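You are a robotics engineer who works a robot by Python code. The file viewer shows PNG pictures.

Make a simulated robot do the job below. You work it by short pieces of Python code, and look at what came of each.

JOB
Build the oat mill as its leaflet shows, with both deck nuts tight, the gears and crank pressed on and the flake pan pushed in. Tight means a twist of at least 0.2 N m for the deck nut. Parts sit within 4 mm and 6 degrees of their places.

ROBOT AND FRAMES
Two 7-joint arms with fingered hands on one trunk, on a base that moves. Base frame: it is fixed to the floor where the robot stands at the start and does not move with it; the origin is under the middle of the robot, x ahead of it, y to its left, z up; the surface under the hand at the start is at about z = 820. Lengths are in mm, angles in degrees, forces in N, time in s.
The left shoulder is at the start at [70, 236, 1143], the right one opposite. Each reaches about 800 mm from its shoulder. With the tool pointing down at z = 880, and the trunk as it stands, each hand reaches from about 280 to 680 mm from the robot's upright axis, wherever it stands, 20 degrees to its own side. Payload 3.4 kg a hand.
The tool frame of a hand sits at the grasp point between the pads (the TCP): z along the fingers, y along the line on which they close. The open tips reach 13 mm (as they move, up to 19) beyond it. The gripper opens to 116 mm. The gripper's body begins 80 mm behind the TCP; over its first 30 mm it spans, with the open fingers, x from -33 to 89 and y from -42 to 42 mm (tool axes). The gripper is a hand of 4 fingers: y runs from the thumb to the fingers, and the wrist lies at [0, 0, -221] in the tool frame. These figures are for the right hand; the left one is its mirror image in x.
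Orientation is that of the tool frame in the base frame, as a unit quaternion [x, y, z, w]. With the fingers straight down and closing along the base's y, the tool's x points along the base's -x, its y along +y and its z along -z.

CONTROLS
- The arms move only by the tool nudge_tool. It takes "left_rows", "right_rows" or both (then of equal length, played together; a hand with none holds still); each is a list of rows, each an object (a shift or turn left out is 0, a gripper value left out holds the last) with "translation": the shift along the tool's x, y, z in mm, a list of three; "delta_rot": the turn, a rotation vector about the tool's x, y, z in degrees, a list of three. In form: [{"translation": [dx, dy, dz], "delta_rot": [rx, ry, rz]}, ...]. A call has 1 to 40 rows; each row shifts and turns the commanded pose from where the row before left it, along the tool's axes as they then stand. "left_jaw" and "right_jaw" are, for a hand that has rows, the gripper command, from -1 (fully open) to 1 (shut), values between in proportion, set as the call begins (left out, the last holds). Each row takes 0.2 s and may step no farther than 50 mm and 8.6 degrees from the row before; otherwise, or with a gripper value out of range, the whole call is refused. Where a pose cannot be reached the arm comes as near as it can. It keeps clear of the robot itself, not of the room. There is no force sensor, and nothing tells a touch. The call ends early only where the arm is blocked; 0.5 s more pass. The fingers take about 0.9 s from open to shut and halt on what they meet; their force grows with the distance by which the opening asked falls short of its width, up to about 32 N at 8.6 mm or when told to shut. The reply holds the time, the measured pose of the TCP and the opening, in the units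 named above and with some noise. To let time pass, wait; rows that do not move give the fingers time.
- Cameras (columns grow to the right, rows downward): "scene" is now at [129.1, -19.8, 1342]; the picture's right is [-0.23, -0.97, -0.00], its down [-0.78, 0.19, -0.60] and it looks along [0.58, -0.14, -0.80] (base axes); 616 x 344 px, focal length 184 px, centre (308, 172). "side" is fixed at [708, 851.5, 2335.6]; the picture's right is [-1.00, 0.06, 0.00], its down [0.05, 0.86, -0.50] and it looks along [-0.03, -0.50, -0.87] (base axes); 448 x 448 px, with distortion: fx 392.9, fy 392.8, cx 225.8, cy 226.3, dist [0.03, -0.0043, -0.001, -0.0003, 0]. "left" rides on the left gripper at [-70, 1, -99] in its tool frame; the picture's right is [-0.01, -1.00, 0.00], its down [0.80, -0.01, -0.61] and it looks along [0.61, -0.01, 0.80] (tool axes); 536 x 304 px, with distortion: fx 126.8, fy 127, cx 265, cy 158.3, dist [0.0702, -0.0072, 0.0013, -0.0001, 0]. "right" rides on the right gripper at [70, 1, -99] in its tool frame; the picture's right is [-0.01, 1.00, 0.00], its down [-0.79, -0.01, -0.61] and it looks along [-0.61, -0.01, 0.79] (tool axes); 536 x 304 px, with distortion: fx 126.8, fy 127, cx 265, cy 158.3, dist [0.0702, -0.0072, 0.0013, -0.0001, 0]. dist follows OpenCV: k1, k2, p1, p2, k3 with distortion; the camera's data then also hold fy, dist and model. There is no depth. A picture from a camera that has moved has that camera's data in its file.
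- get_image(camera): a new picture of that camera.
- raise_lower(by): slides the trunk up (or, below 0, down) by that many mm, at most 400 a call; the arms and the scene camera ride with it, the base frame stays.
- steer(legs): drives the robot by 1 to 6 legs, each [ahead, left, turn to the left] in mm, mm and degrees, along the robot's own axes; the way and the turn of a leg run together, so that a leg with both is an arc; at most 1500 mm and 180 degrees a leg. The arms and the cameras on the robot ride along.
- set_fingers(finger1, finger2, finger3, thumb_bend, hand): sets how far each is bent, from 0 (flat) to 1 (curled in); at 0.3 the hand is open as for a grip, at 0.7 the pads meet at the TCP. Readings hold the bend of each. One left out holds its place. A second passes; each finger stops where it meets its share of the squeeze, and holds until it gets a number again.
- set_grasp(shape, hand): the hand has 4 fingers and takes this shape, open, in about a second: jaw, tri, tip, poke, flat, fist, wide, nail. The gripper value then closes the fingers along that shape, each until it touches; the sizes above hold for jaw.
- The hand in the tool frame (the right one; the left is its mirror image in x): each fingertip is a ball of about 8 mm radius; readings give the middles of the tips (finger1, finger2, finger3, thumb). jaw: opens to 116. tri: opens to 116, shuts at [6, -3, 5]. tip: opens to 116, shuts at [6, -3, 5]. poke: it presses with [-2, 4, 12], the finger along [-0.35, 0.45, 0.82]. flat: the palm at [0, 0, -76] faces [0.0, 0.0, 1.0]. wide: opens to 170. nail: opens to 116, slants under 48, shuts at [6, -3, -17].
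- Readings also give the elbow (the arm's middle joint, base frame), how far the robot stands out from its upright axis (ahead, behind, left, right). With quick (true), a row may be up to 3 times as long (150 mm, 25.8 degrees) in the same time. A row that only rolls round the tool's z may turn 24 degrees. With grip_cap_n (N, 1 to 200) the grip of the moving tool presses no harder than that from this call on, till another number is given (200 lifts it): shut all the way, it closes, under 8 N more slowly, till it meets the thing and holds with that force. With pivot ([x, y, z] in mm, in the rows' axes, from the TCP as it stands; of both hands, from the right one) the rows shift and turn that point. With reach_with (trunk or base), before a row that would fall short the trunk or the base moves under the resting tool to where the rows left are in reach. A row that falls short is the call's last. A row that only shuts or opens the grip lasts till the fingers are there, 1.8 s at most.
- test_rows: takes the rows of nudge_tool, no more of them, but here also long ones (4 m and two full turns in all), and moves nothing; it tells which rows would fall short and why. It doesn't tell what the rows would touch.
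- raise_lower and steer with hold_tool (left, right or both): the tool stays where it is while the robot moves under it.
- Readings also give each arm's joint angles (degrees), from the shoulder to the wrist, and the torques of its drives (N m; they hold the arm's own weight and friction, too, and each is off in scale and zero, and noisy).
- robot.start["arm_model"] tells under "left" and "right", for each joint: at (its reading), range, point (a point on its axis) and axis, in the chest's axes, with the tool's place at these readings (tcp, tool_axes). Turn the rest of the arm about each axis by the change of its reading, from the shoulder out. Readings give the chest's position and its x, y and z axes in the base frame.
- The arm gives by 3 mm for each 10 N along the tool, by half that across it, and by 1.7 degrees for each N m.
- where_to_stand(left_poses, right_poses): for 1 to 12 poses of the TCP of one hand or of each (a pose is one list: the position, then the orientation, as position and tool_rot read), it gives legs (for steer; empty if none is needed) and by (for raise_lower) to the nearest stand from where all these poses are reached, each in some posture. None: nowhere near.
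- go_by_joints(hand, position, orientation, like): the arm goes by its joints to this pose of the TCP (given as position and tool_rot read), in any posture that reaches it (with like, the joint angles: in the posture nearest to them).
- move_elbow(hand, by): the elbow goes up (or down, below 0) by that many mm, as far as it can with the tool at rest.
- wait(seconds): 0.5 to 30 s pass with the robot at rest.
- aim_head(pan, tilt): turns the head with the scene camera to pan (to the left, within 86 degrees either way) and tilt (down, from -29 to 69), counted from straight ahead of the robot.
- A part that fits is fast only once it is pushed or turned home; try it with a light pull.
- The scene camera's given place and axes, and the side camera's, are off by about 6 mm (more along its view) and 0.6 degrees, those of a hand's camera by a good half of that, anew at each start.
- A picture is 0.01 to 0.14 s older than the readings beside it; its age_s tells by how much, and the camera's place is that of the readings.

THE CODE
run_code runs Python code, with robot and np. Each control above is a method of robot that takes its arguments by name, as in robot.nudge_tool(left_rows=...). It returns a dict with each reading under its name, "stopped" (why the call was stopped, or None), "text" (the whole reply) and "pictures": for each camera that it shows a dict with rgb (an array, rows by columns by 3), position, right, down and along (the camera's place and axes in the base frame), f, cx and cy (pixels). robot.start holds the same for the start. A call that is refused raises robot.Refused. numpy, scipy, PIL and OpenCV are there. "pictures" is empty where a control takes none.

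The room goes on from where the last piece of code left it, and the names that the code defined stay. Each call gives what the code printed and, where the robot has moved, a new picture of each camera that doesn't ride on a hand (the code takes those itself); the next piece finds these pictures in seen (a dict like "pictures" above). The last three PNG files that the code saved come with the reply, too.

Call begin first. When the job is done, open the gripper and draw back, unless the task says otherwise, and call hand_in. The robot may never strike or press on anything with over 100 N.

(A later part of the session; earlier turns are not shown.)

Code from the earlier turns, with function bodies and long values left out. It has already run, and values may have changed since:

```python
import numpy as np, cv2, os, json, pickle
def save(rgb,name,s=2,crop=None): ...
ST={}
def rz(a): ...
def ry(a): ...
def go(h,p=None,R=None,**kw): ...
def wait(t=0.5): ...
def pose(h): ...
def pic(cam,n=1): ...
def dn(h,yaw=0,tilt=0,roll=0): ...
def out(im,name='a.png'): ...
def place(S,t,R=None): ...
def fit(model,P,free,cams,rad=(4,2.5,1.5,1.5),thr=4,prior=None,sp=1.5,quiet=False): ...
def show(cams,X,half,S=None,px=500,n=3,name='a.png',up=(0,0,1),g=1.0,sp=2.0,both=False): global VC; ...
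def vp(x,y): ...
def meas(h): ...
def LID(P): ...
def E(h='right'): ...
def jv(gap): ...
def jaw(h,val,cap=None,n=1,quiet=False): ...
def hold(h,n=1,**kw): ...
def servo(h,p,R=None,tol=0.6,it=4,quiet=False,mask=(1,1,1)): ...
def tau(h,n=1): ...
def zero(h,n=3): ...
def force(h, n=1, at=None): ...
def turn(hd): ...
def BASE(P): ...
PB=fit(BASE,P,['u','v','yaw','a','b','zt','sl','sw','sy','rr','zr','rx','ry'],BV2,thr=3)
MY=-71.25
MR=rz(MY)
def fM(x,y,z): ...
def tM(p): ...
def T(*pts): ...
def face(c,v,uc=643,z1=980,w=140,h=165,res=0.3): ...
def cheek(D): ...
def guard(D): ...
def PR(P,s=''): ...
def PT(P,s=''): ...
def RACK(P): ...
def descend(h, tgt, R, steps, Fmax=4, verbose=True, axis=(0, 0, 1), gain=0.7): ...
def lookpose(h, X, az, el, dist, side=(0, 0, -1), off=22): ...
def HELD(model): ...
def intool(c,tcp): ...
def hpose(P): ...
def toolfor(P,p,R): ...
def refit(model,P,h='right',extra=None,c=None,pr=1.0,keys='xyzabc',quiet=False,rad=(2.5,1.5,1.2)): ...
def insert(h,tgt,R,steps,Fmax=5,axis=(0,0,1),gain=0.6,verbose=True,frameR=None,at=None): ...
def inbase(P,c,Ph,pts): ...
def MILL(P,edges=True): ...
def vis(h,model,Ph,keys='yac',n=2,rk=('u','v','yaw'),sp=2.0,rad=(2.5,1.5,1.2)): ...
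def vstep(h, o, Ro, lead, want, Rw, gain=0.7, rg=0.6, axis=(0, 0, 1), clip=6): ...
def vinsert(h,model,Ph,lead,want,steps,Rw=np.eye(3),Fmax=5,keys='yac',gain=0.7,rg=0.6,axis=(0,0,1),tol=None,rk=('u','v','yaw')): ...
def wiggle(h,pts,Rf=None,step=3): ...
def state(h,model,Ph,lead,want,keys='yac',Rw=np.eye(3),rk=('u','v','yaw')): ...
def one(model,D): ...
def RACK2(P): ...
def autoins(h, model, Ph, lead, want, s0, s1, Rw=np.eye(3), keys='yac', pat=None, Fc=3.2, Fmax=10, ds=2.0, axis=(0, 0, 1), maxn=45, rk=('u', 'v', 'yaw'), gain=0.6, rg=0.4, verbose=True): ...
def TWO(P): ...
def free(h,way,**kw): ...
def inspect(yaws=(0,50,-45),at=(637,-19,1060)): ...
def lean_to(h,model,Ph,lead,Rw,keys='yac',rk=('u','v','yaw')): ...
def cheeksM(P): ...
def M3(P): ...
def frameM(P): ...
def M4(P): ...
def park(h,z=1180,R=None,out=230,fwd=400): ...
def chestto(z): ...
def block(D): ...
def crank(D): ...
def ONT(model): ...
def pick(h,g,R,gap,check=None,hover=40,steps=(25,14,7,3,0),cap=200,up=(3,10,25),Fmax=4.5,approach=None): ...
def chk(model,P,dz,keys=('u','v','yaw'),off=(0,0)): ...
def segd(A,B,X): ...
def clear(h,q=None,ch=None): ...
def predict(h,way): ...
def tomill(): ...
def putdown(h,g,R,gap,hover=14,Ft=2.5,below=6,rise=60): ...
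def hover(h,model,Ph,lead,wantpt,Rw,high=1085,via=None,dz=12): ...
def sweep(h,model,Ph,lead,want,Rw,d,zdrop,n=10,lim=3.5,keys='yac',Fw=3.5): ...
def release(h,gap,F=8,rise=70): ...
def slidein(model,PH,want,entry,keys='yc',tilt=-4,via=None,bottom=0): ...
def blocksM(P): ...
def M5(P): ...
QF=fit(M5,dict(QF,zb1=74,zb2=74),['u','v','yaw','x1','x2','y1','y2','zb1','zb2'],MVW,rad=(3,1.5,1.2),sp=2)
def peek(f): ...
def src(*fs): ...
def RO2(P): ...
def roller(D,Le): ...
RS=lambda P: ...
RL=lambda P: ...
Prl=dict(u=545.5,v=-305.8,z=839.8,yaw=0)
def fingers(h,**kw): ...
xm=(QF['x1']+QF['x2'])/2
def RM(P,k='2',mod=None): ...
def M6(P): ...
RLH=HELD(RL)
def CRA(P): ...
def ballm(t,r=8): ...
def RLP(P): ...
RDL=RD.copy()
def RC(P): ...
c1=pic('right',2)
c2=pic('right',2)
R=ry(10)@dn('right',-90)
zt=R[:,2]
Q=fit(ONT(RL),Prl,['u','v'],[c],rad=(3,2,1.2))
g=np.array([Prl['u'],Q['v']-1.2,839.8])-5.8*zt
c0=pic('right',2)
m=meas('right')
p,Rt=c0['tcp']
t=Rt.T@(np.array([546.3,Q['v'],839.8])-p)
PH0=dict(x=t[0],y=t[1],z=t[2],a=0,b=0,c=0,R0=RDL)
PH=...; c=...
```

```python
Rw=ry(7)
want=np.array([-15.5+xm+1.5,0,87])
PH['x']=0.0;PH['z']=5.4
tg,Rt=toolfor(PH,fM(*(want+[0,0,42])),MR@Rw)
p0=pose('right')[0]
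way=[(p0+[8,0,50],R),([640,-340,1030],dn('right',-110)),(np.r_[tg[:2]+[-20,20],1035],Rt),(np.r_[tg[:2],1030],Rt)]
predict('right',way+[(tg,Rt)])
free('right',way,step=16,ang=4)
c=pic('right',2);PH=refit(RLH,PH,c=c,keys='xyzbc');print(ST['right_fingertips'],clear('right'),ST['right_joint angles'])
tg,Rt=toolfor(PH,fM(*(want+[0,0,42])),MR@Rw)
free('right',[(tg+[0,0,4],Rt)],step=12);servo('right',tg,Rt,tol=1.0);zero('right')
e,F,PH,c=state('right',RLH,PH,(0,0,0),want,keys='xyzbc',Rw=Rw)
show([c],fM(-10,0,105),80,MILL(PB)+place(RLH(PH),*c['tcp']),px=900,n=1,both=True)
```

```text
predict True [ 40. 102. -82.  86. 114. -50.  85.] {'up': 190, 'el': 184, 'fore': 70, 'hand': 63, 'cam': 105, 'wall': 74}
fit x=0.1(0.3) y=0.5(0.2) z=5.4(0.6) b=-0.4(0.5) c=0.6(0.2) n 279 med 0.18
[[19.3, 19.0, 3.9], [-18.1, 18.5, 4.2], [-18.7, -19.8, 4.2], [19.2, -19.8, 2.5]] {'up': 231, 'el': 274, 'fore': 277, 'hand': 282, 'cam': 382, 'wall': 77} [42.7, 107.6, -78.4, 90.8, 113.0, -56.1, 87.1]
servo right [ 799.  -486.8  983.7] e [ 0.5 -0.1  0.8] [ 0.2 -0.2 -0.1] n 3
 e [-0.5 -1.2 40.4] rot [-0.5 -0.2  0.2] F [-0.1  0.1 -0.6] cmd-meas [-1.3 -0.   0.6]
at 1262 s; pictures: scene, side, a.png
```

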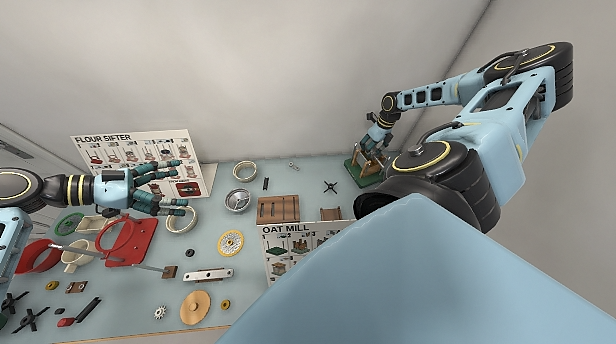

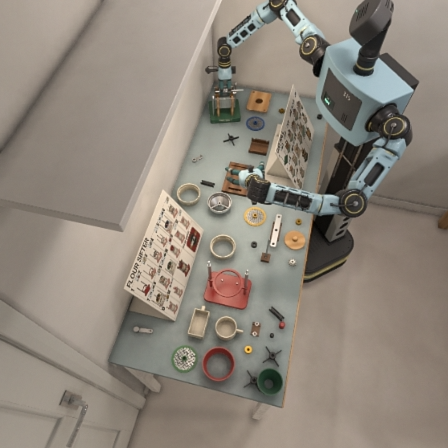

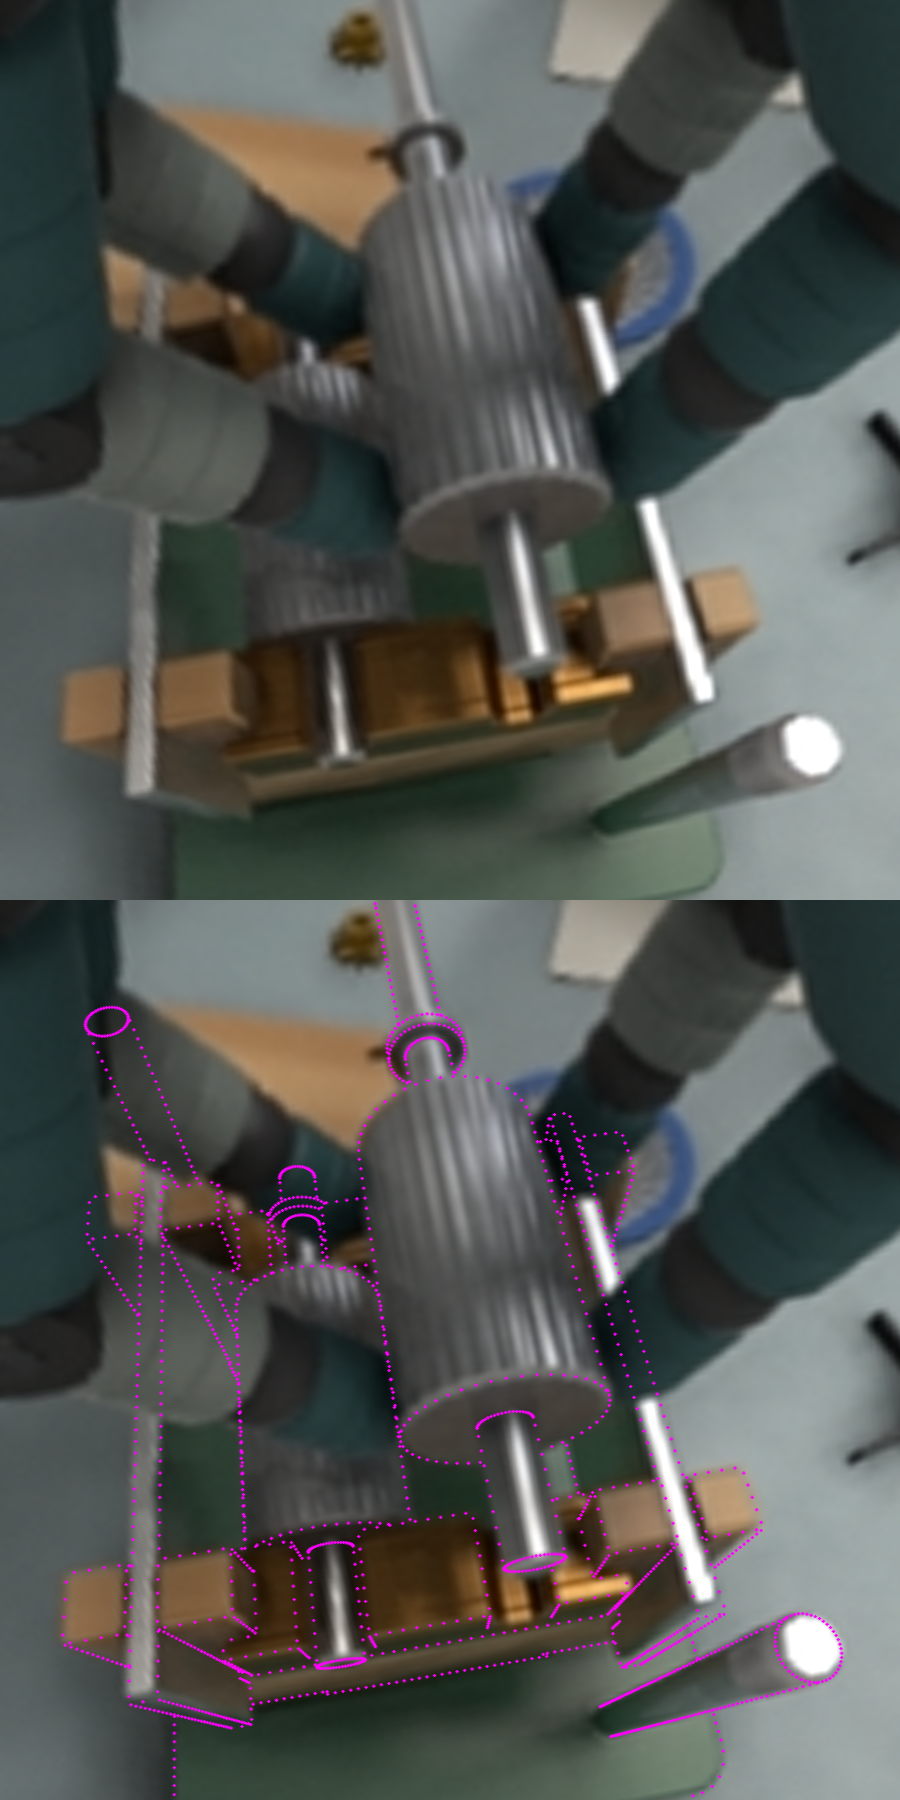

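```python
want=np.array([-15.5+xm+1.5,0.0,87])
ok,PH,c,P=vinsert('right',RLH,PH,(0,0,0),want,[35],tol=0.5,keys='xyzbc',Rw=Rw)
zero('right')
ok,PH,c,P=vinsert('right',RLH,PH,(0,0,0),want,[32,30,28,26.5,25,23.5,22,20.5],keys='xyzbc',Fmax=3.2,Rw=Rw)
print(PH,ST['right_fingertips'])
show([c],fM(-10,5,105),65,MILL(P)+place(RLH(PH),*c['tcp']),px=900,n=1,both=True)
```

```text
s 35 e [-0.4 -0.1 36.4] rot [-0.2  0.3  0.3] F [-0.2 -0.4  1.4]
 s 32 e [-0.5 -0.3 31.2] rot [-0.3  0.1 -0.3] F [-0.3 -0.4  1.4]
 s 30 e [-0.2  0.6 28.7] rot [-0.1  0.1 -0.2] F [-0.2 -0.5  1.2]
 s 28 e [ 0.   0.8 29.6] rot [ 0.8 -0.1  0.4] F [ 0.2  0.1 -0.3]
 s 26.5 e [ 1.2  0.1 25.7] rot [ 0.  -0.2 -0.5] F [-0.1  0.2 -0.6]
 s 25 e [ 1.3 -0.4 25.7] rot [-0.2 -0.3 -0.2] F [ 0.2 -0.  -0.2]
 s 23.5 e [ 0.2  0.1 24.1] rot [0.2 0.2 0.2] F [-0.2 -0.4  2.3]
 s 22 e [-0.2  0.4 23.8] rot [0.1 0.2 0.2] F [ 1.  -0.8  4.3]
 force stop
{'x': 0.12368041784920975, 'y': 0.43325232864451585, 'z': 5.510799461225895, 'a': 0, 'b': -0.611426375801055, 'c': 0.5147658214711355, 'R0': array([[ 0.,  1.,  0.],
       [ 1., -0.,  0.],
       [ 0.,  0., -1.]])} [[19.3, 19.0, 3.9], [-18.1, 18.5, 4.2], [-18.7, -19.8, 4.2], [19.9, -19.7, 3.8]]
at 1268 s; pictures: scene, side, a.png
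```

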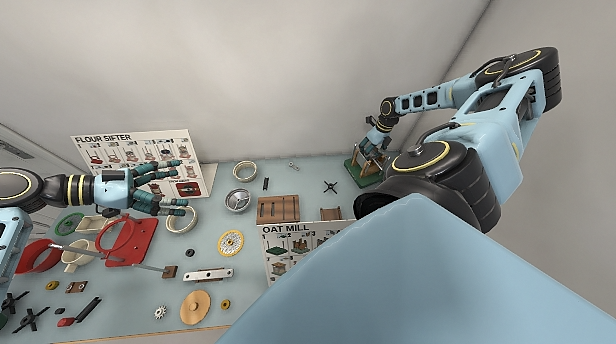

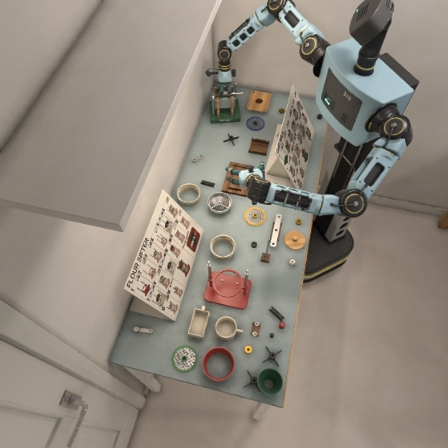

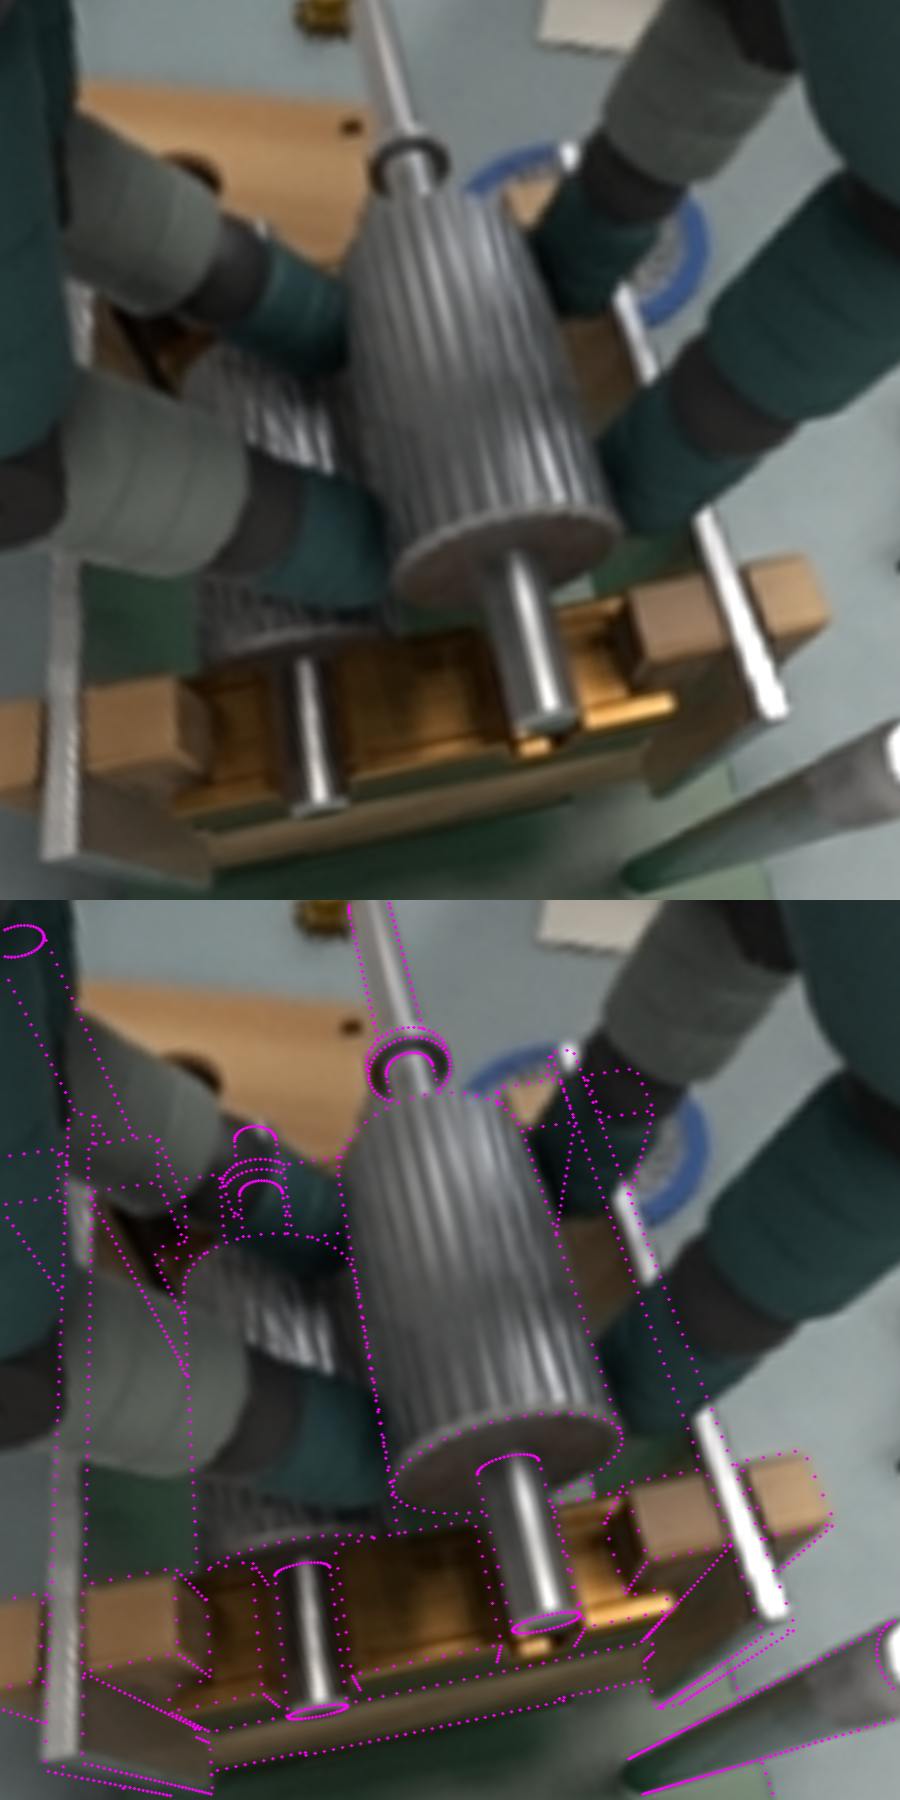

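```python
wiggle('right',[(-0.2,-0.2,1.6)]);e,F,PH,c=state('right',RLH,PH,(0,0,0),want,keys='xyzbc',Rw=Rw)
for i in range(3):
    if abs(e[1])<0.55 and abs(e[0]+0.3)<0.8: break
    wiggle('right',[(-0.7*(e[0]+0.3),-0.7*e[1],0)]);e,F,PH,c=state('right',RLH,PH,(0,0,0),want,keys='xyzbc',Rw=Rw)
assert abs(e[1])<0.8 and abs(e[0])<1.3
jaw('right',1,cap=10,n=2)
jaw('right',jv(31.5),cap=200,n=2);print(force('right')@MR)
c=pic('right',2)
m=meas('right');descend('right',m[0],m[1],[5,14,30],Fmax=8,verbose=False);jaw('right',-1,n=2,quiet=True)
c2=pic('right',2)
show([c,c2],fM(-5,0,95),70,None,px=800,n=2)
```

```text
e [-0.2  0.2 23.8] rot [0.1 0.3 0.3] F [ 0.7 -0.1  3.7] cmd-meas [-3.1 -1.   0. ]
right jaw 1 gap 26.5 tips [[19.3, 20.1, 3.4], [-18.7, 19.7, 3.9], [-18.4, -19.3, 4.7], [17.7, -20.1, 4.4]]
right jaw 0.46 gap 30.7 tips [[18.5, 20.5, 4.6], [-19.2, 20.9, 4.2], [-18.7, -21.7, 4.4], [17.5, -21.5, 4.9]]
[1.9 0.3 6.2]
at 1275 s; pictures: scene, side, a.png
```

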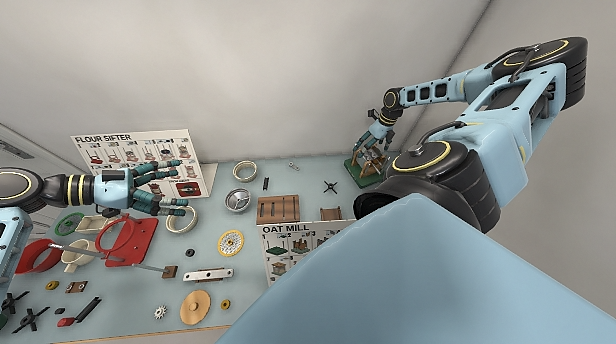

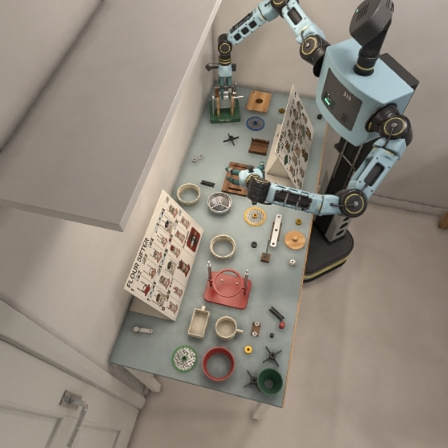

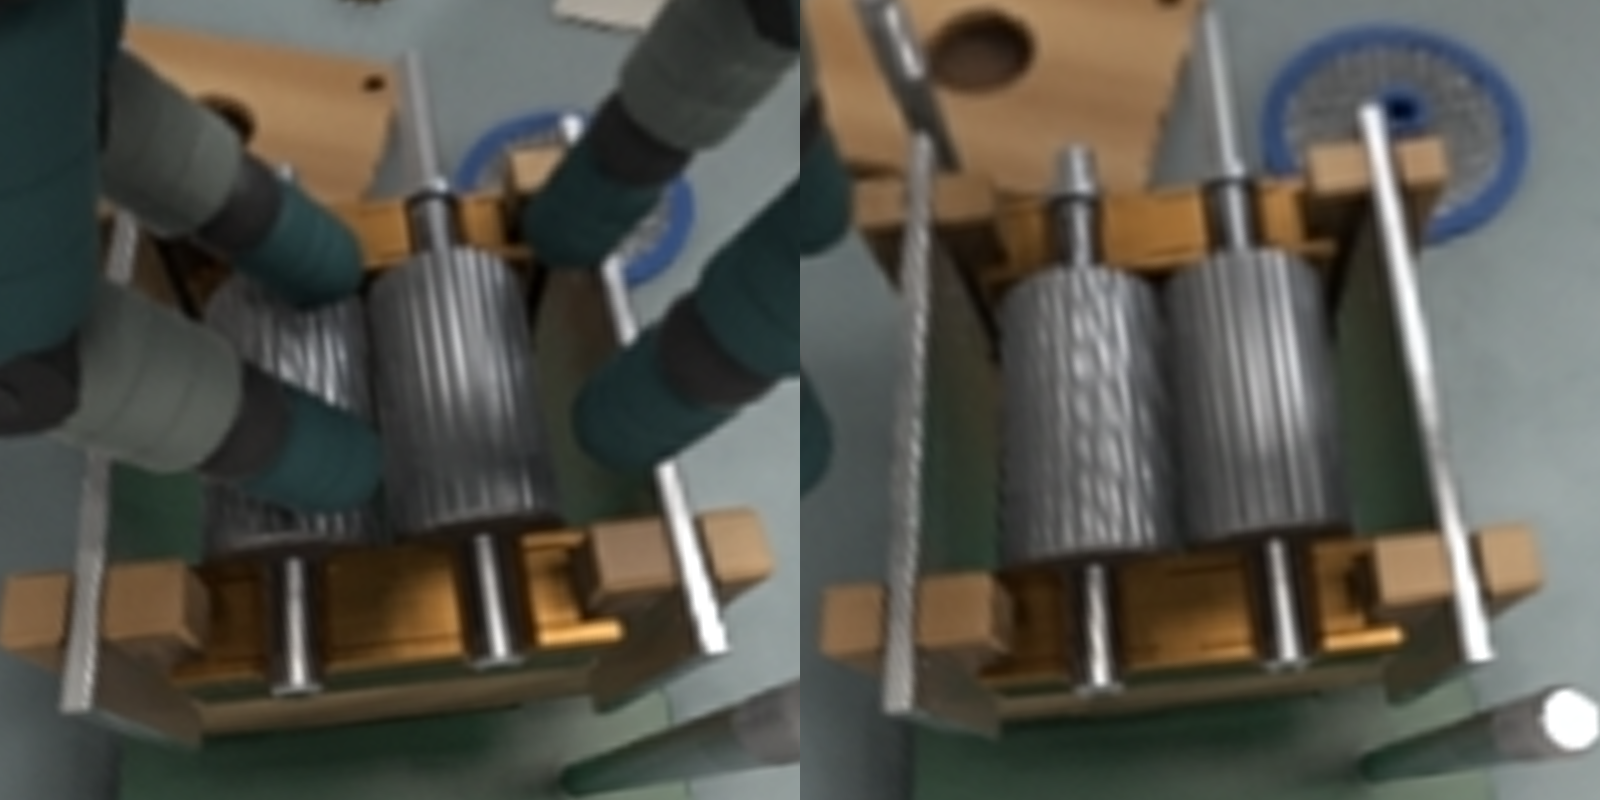

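```python
VV=[]
free('right',[(fM(-10,0,165),dn('right',MY-90))],step=20);wait();VV.append(pic('right',3))
free('right',[(fM(0,-10,165),dn('right',MY))]);wait();VV.append(pic('right',3))
free('right',[(fM(-5,-50,165),dn('right',MY+90))]);wait();VV.append(pic('right',3));print(clear('right'),ST['right_joint angles'])
free('right',[(fM(-10,-95,150),dn('right',MY+90))],step=20);wait();VV.append(pic('right',3));print(clear('right'),ST['right_joint angles'])
QF.update(rx1=-15.5+xm,ry1=0,rz1=87,ra1=0,rb1=0)
def rollersM(P): return RM(P,'2',RS)+RM(P,'1',RL)
def M6(P): return BASE(P)+place(frameM(P)+blocksM(P)+rollersM(P),(P['u'],P['v'],P['zt']),rz(P['yaw']))
Q=fit(M6,QF,['u','v','yaw','x1','x2','y1','y2','zb1','zb2','rx1','rx2','ry1','ry2','rz1','rz2','rb1','rb2','yg1','yg2'],VV,rad=(2.5,1.5,1.2),thr=3,sp=2)
show(VV,fM(0,-20,95),85,M6(Q),px=900,n=2)
show(VV[2:],fM(-5,-75,87),32,None,px=700,n=2,name='b.png')
```

```text
{'up': 232, 'el': 286, 'fore': 253, 'hand': 234, 'cam': 193, 'wall': 63} [47.8, 114.5, -88.4, 103.2, 100.4, -50.0, -82.8]
{'up': 232, 'el': 299, 'fore': 224, 'hand': 191, 'cam': 151, 'wall': 60} [45.4, 118.9, -93.3, 110.6, 97.0, -42.9, -79.9]
fit u=803.9(0.1) v=-499.6(0.1) yaw=-71.5(0.1) x1=-0.3(0.2) x2=-0.3(0.2) y1=35.6(0.2) y2=-36.2(0.2) zb1=75.4(0.4) zb2=74.7(0.4) rx1=-15.0(0.2) rx2=15.2(0.2) ry1=-0.5(0.2) ry2=0.8(0.2) rz1=87.1(0.3) rz2=87.1(0.3) rb1=-0.2(0.4) rb2=-0.3(0.5) yg1=-1.4(0.3) yg2=-0.7(0.3) n 6788 med 0.24
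at 1285 s; pictures: scene, side, a.png, b.png
```

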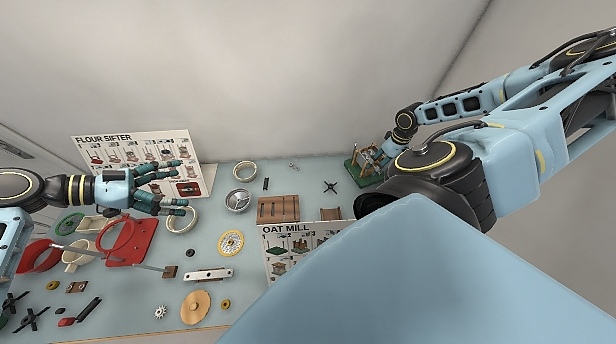

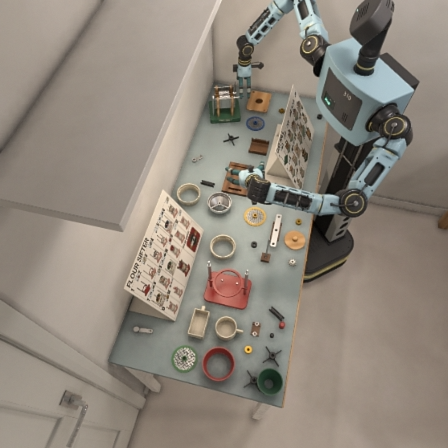

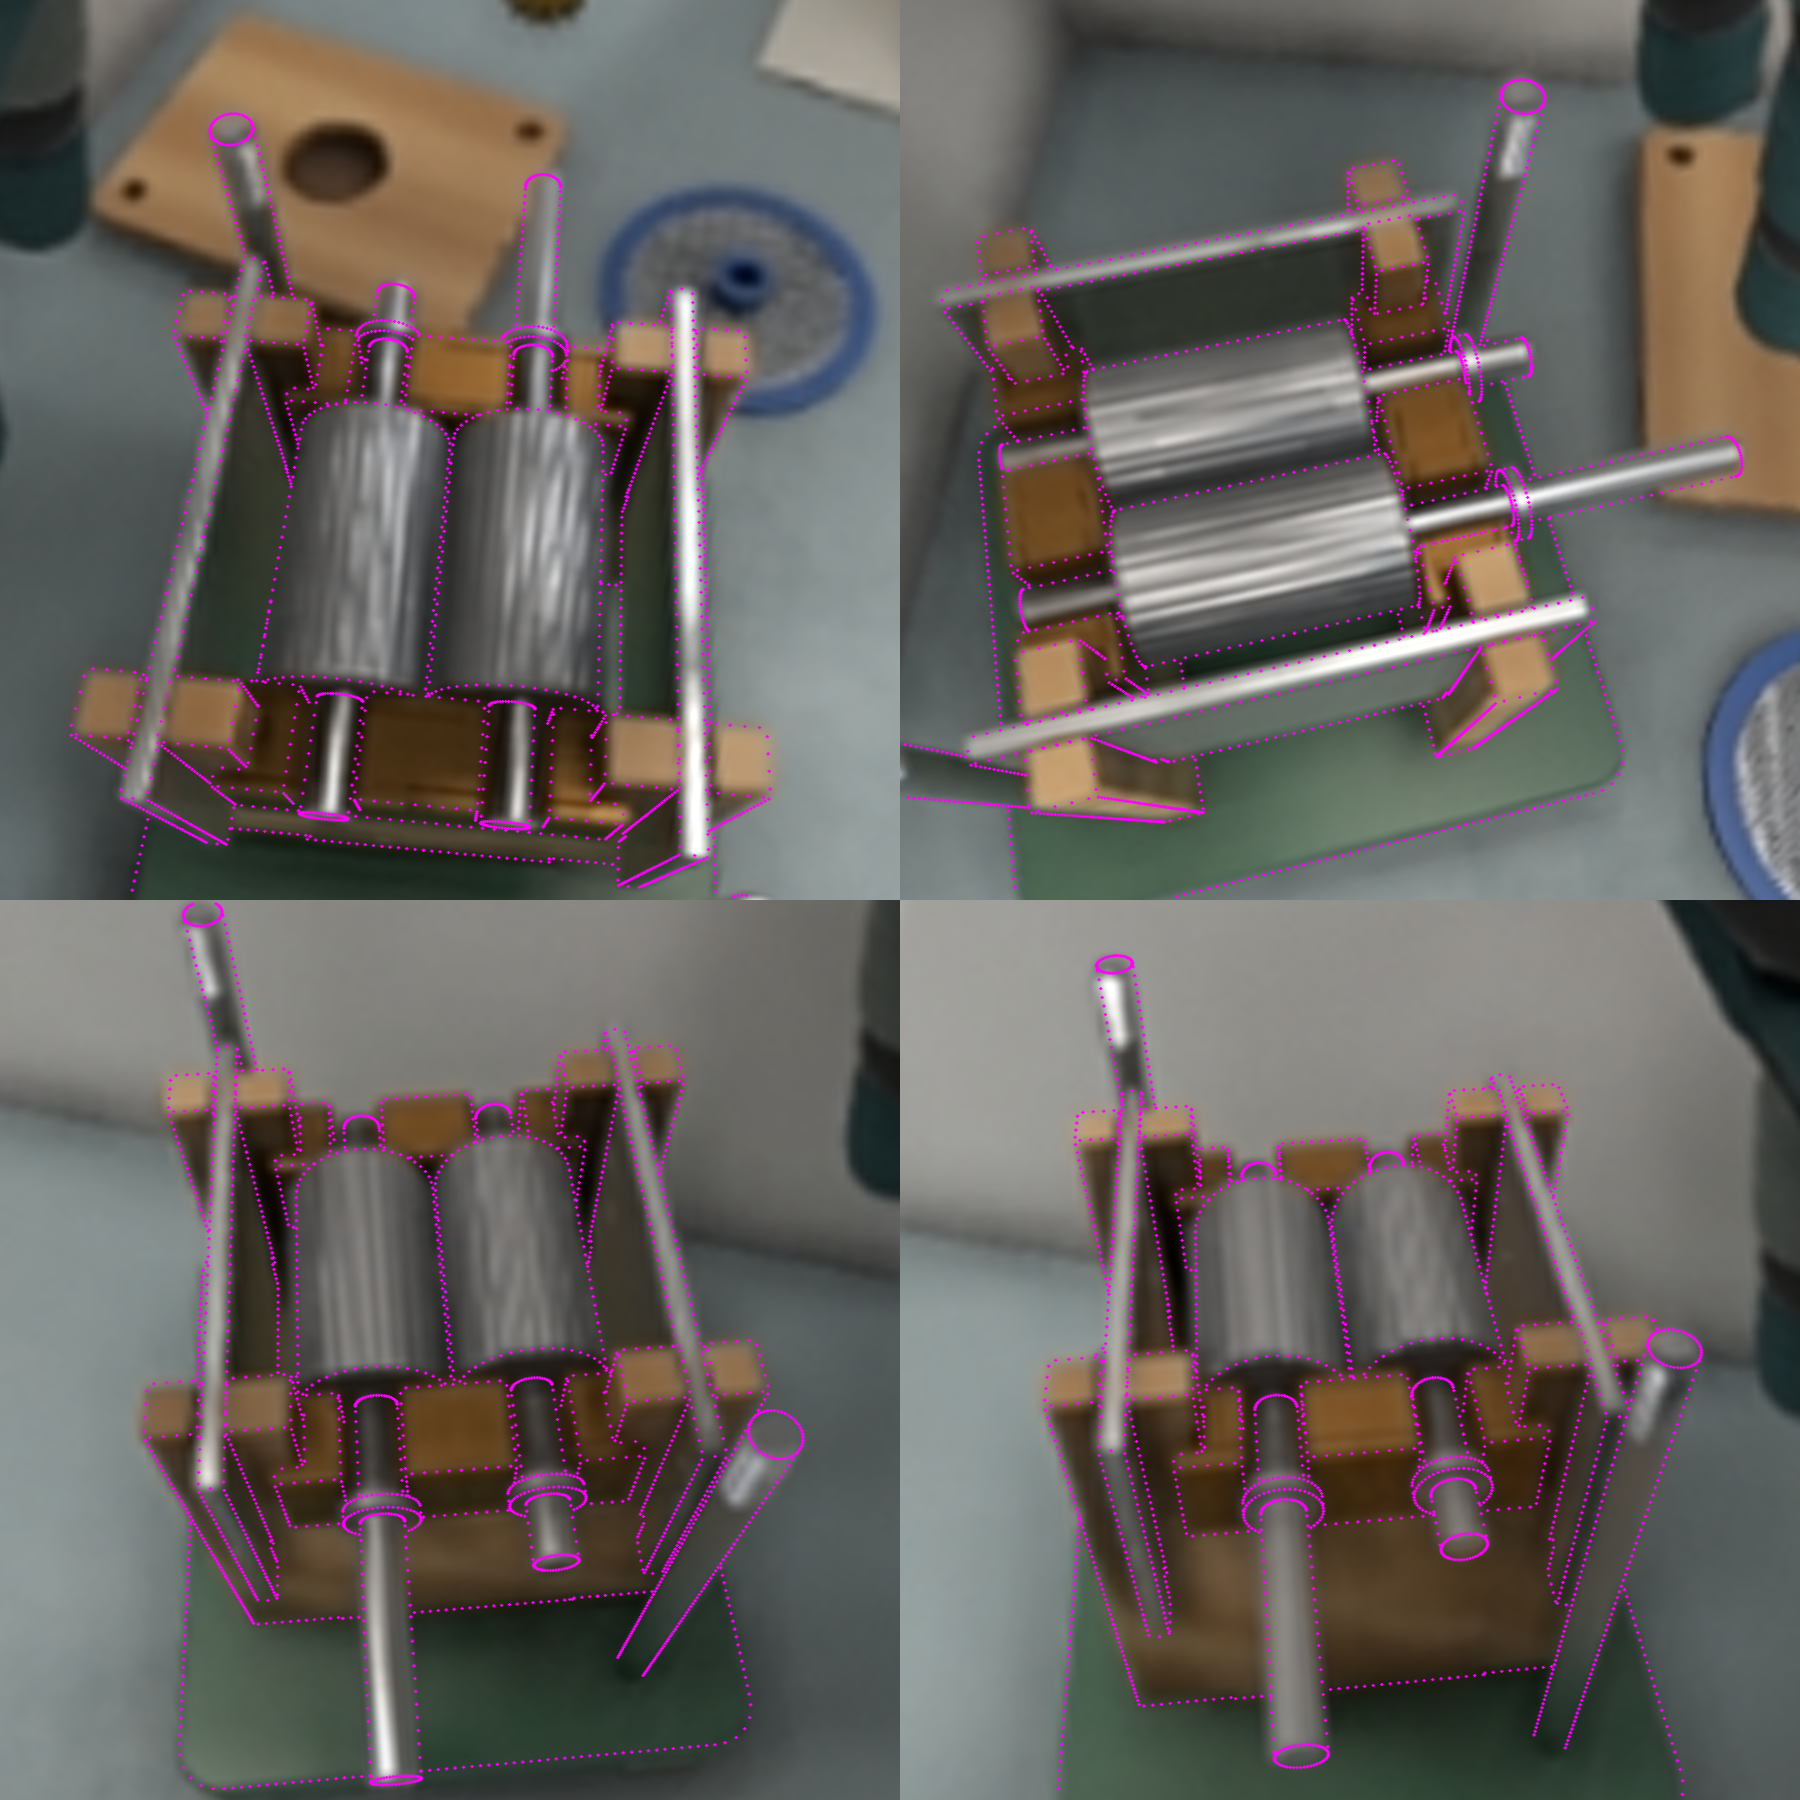

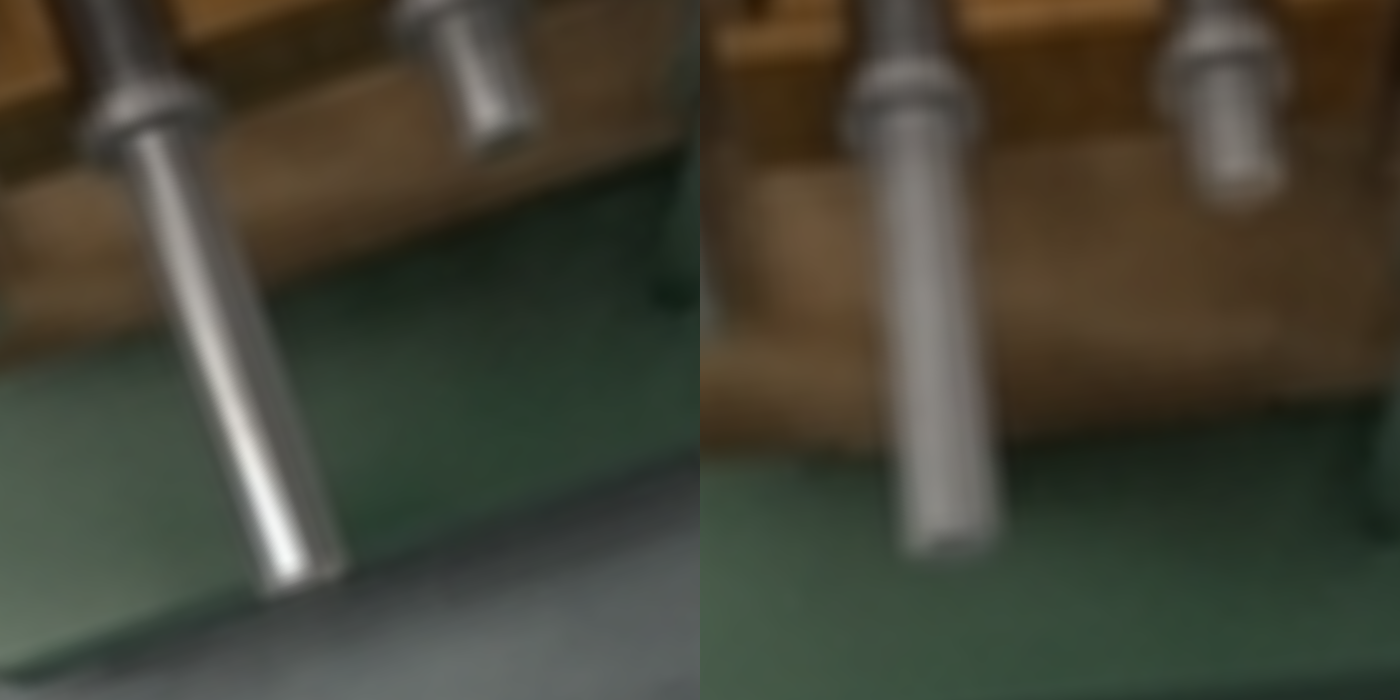

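```python
QF=dict(Q);STATIC=frameM(QF)+blocksM(QF)+rollersM(QF);xm=-0.2
PB.update(u=803.9,v=-499.5,yaw=-71.4) if False else None
print(PB)
way=[(fM(-10,-60,190),dn('right',MY+60)),([740,-300,1040],dn('right',0)),([770,-40,960],dn('right',0))]
predict('right',way);free('right',way)
CV=[]
for pp,yw in (([775,-24,885],0),([765,-24,870],-80),([775,-20,870],70)):
    free('right',[(pp,dn('right',yw))],step=25);wait();CV.append(pic('right',3));print(clear('right'),ST['right_joint angles'])
show(CV,[775,-24,828],50,None,px=640,n=3,g=1.6)
```

```text
{'u': 803.8746791707962, 'v': -499.36041458065546, 'yaw': -71.25669900249372, 'a': 69.97381746313711, 'b': 79.70174962471903, 'rc': 10, 'zt': 849.9818200169641, 'sl': 30.79549503082752, 'sw': 5.445261270894476, 'sy': 36.01393470475425, 'rr': 3.7233799434004635, 'zr': 983.3918743462831, 'rx': 41.766696424408565, 'ry': 59.67323117526088, 'tx': 54.428798925856825, 'tw': -0.32838624461721955, 'th': 4.63986096558894, 'te': 'none'}
predict True [ 57.  34. -69.  67.  64. -81. -19.] {'up': 162, 'el': 162, 'fore': 187, 'hand': 203, 'cam': 158, 'wall': 60}
{'up': 136, 'el': 127, 'fore': 152, 'hand': 195, 'cam': 224, 'wall': 228} [54.5, 22.5, -71.1, 45.3, 63.4, -70.1, -27.3]
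{'up': 121, 'el': 110, 'fore': 135, 'hand': 191, 'cam': 148, 'wall': 239} [50.4, 20.5, -64.5, 45.6, 56.5, -70.9, 53.3]
{'up': 135, 'el': 125, 'fore': 150, 'hand': 188, 'cam': 266, 'wall': 234} [56.1, 19.2, -76.0, 39.0, 67.9, -66.6, -98.8]
at 1301 s; pictures: scene, side, a.png
```

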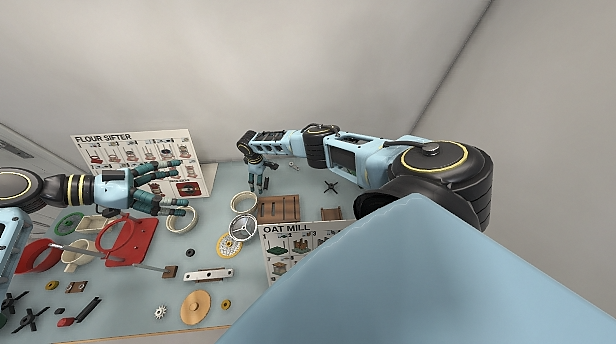

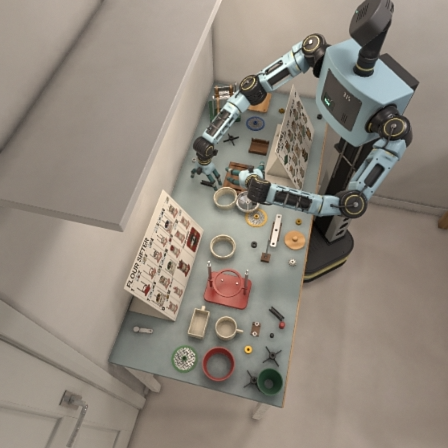

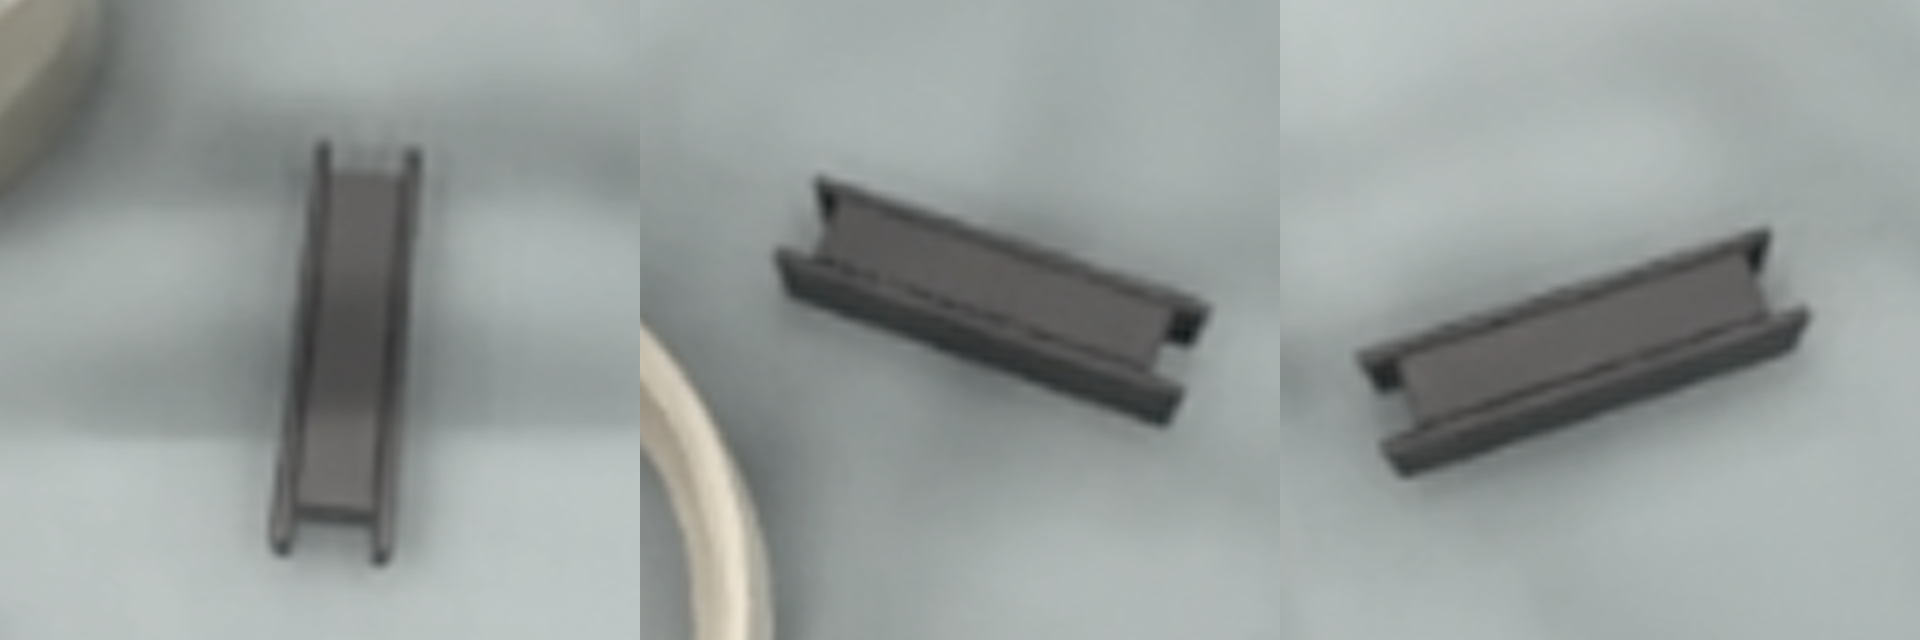

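```python
p0=pose('right')[0]
free('right',[(p0+[0,0,110],None)],step=25)
free('right',[([740,30,1000],dn('right',0))],step=25);wait();NV=[pic('right',3)]
save(NV[0]['rgb'],'a.png',3)
ims=[cv2.resize(x['rgb'],None,fx=1.8,fy=1.8,interpolation=cv2.INTER_CUBIC) for x in CV]
out(np.vstack(ims),'b.png')
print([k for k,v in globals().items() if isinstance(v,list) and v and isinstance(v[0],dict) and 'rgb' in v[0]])
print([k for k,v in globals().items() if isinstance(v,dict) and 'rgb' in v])
```

```text
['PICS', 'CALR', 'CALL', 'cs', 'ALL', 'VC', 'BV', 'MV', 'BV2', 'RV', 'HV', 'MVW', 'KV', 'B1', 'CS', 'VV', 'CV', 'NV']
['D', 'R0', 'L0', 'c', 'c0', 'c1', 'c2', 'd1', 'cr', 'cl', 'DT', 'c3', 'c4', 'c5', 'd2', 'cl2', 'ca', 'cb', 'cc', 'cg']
at 1305 s; pictures: scene, side, a.png, b.png
```

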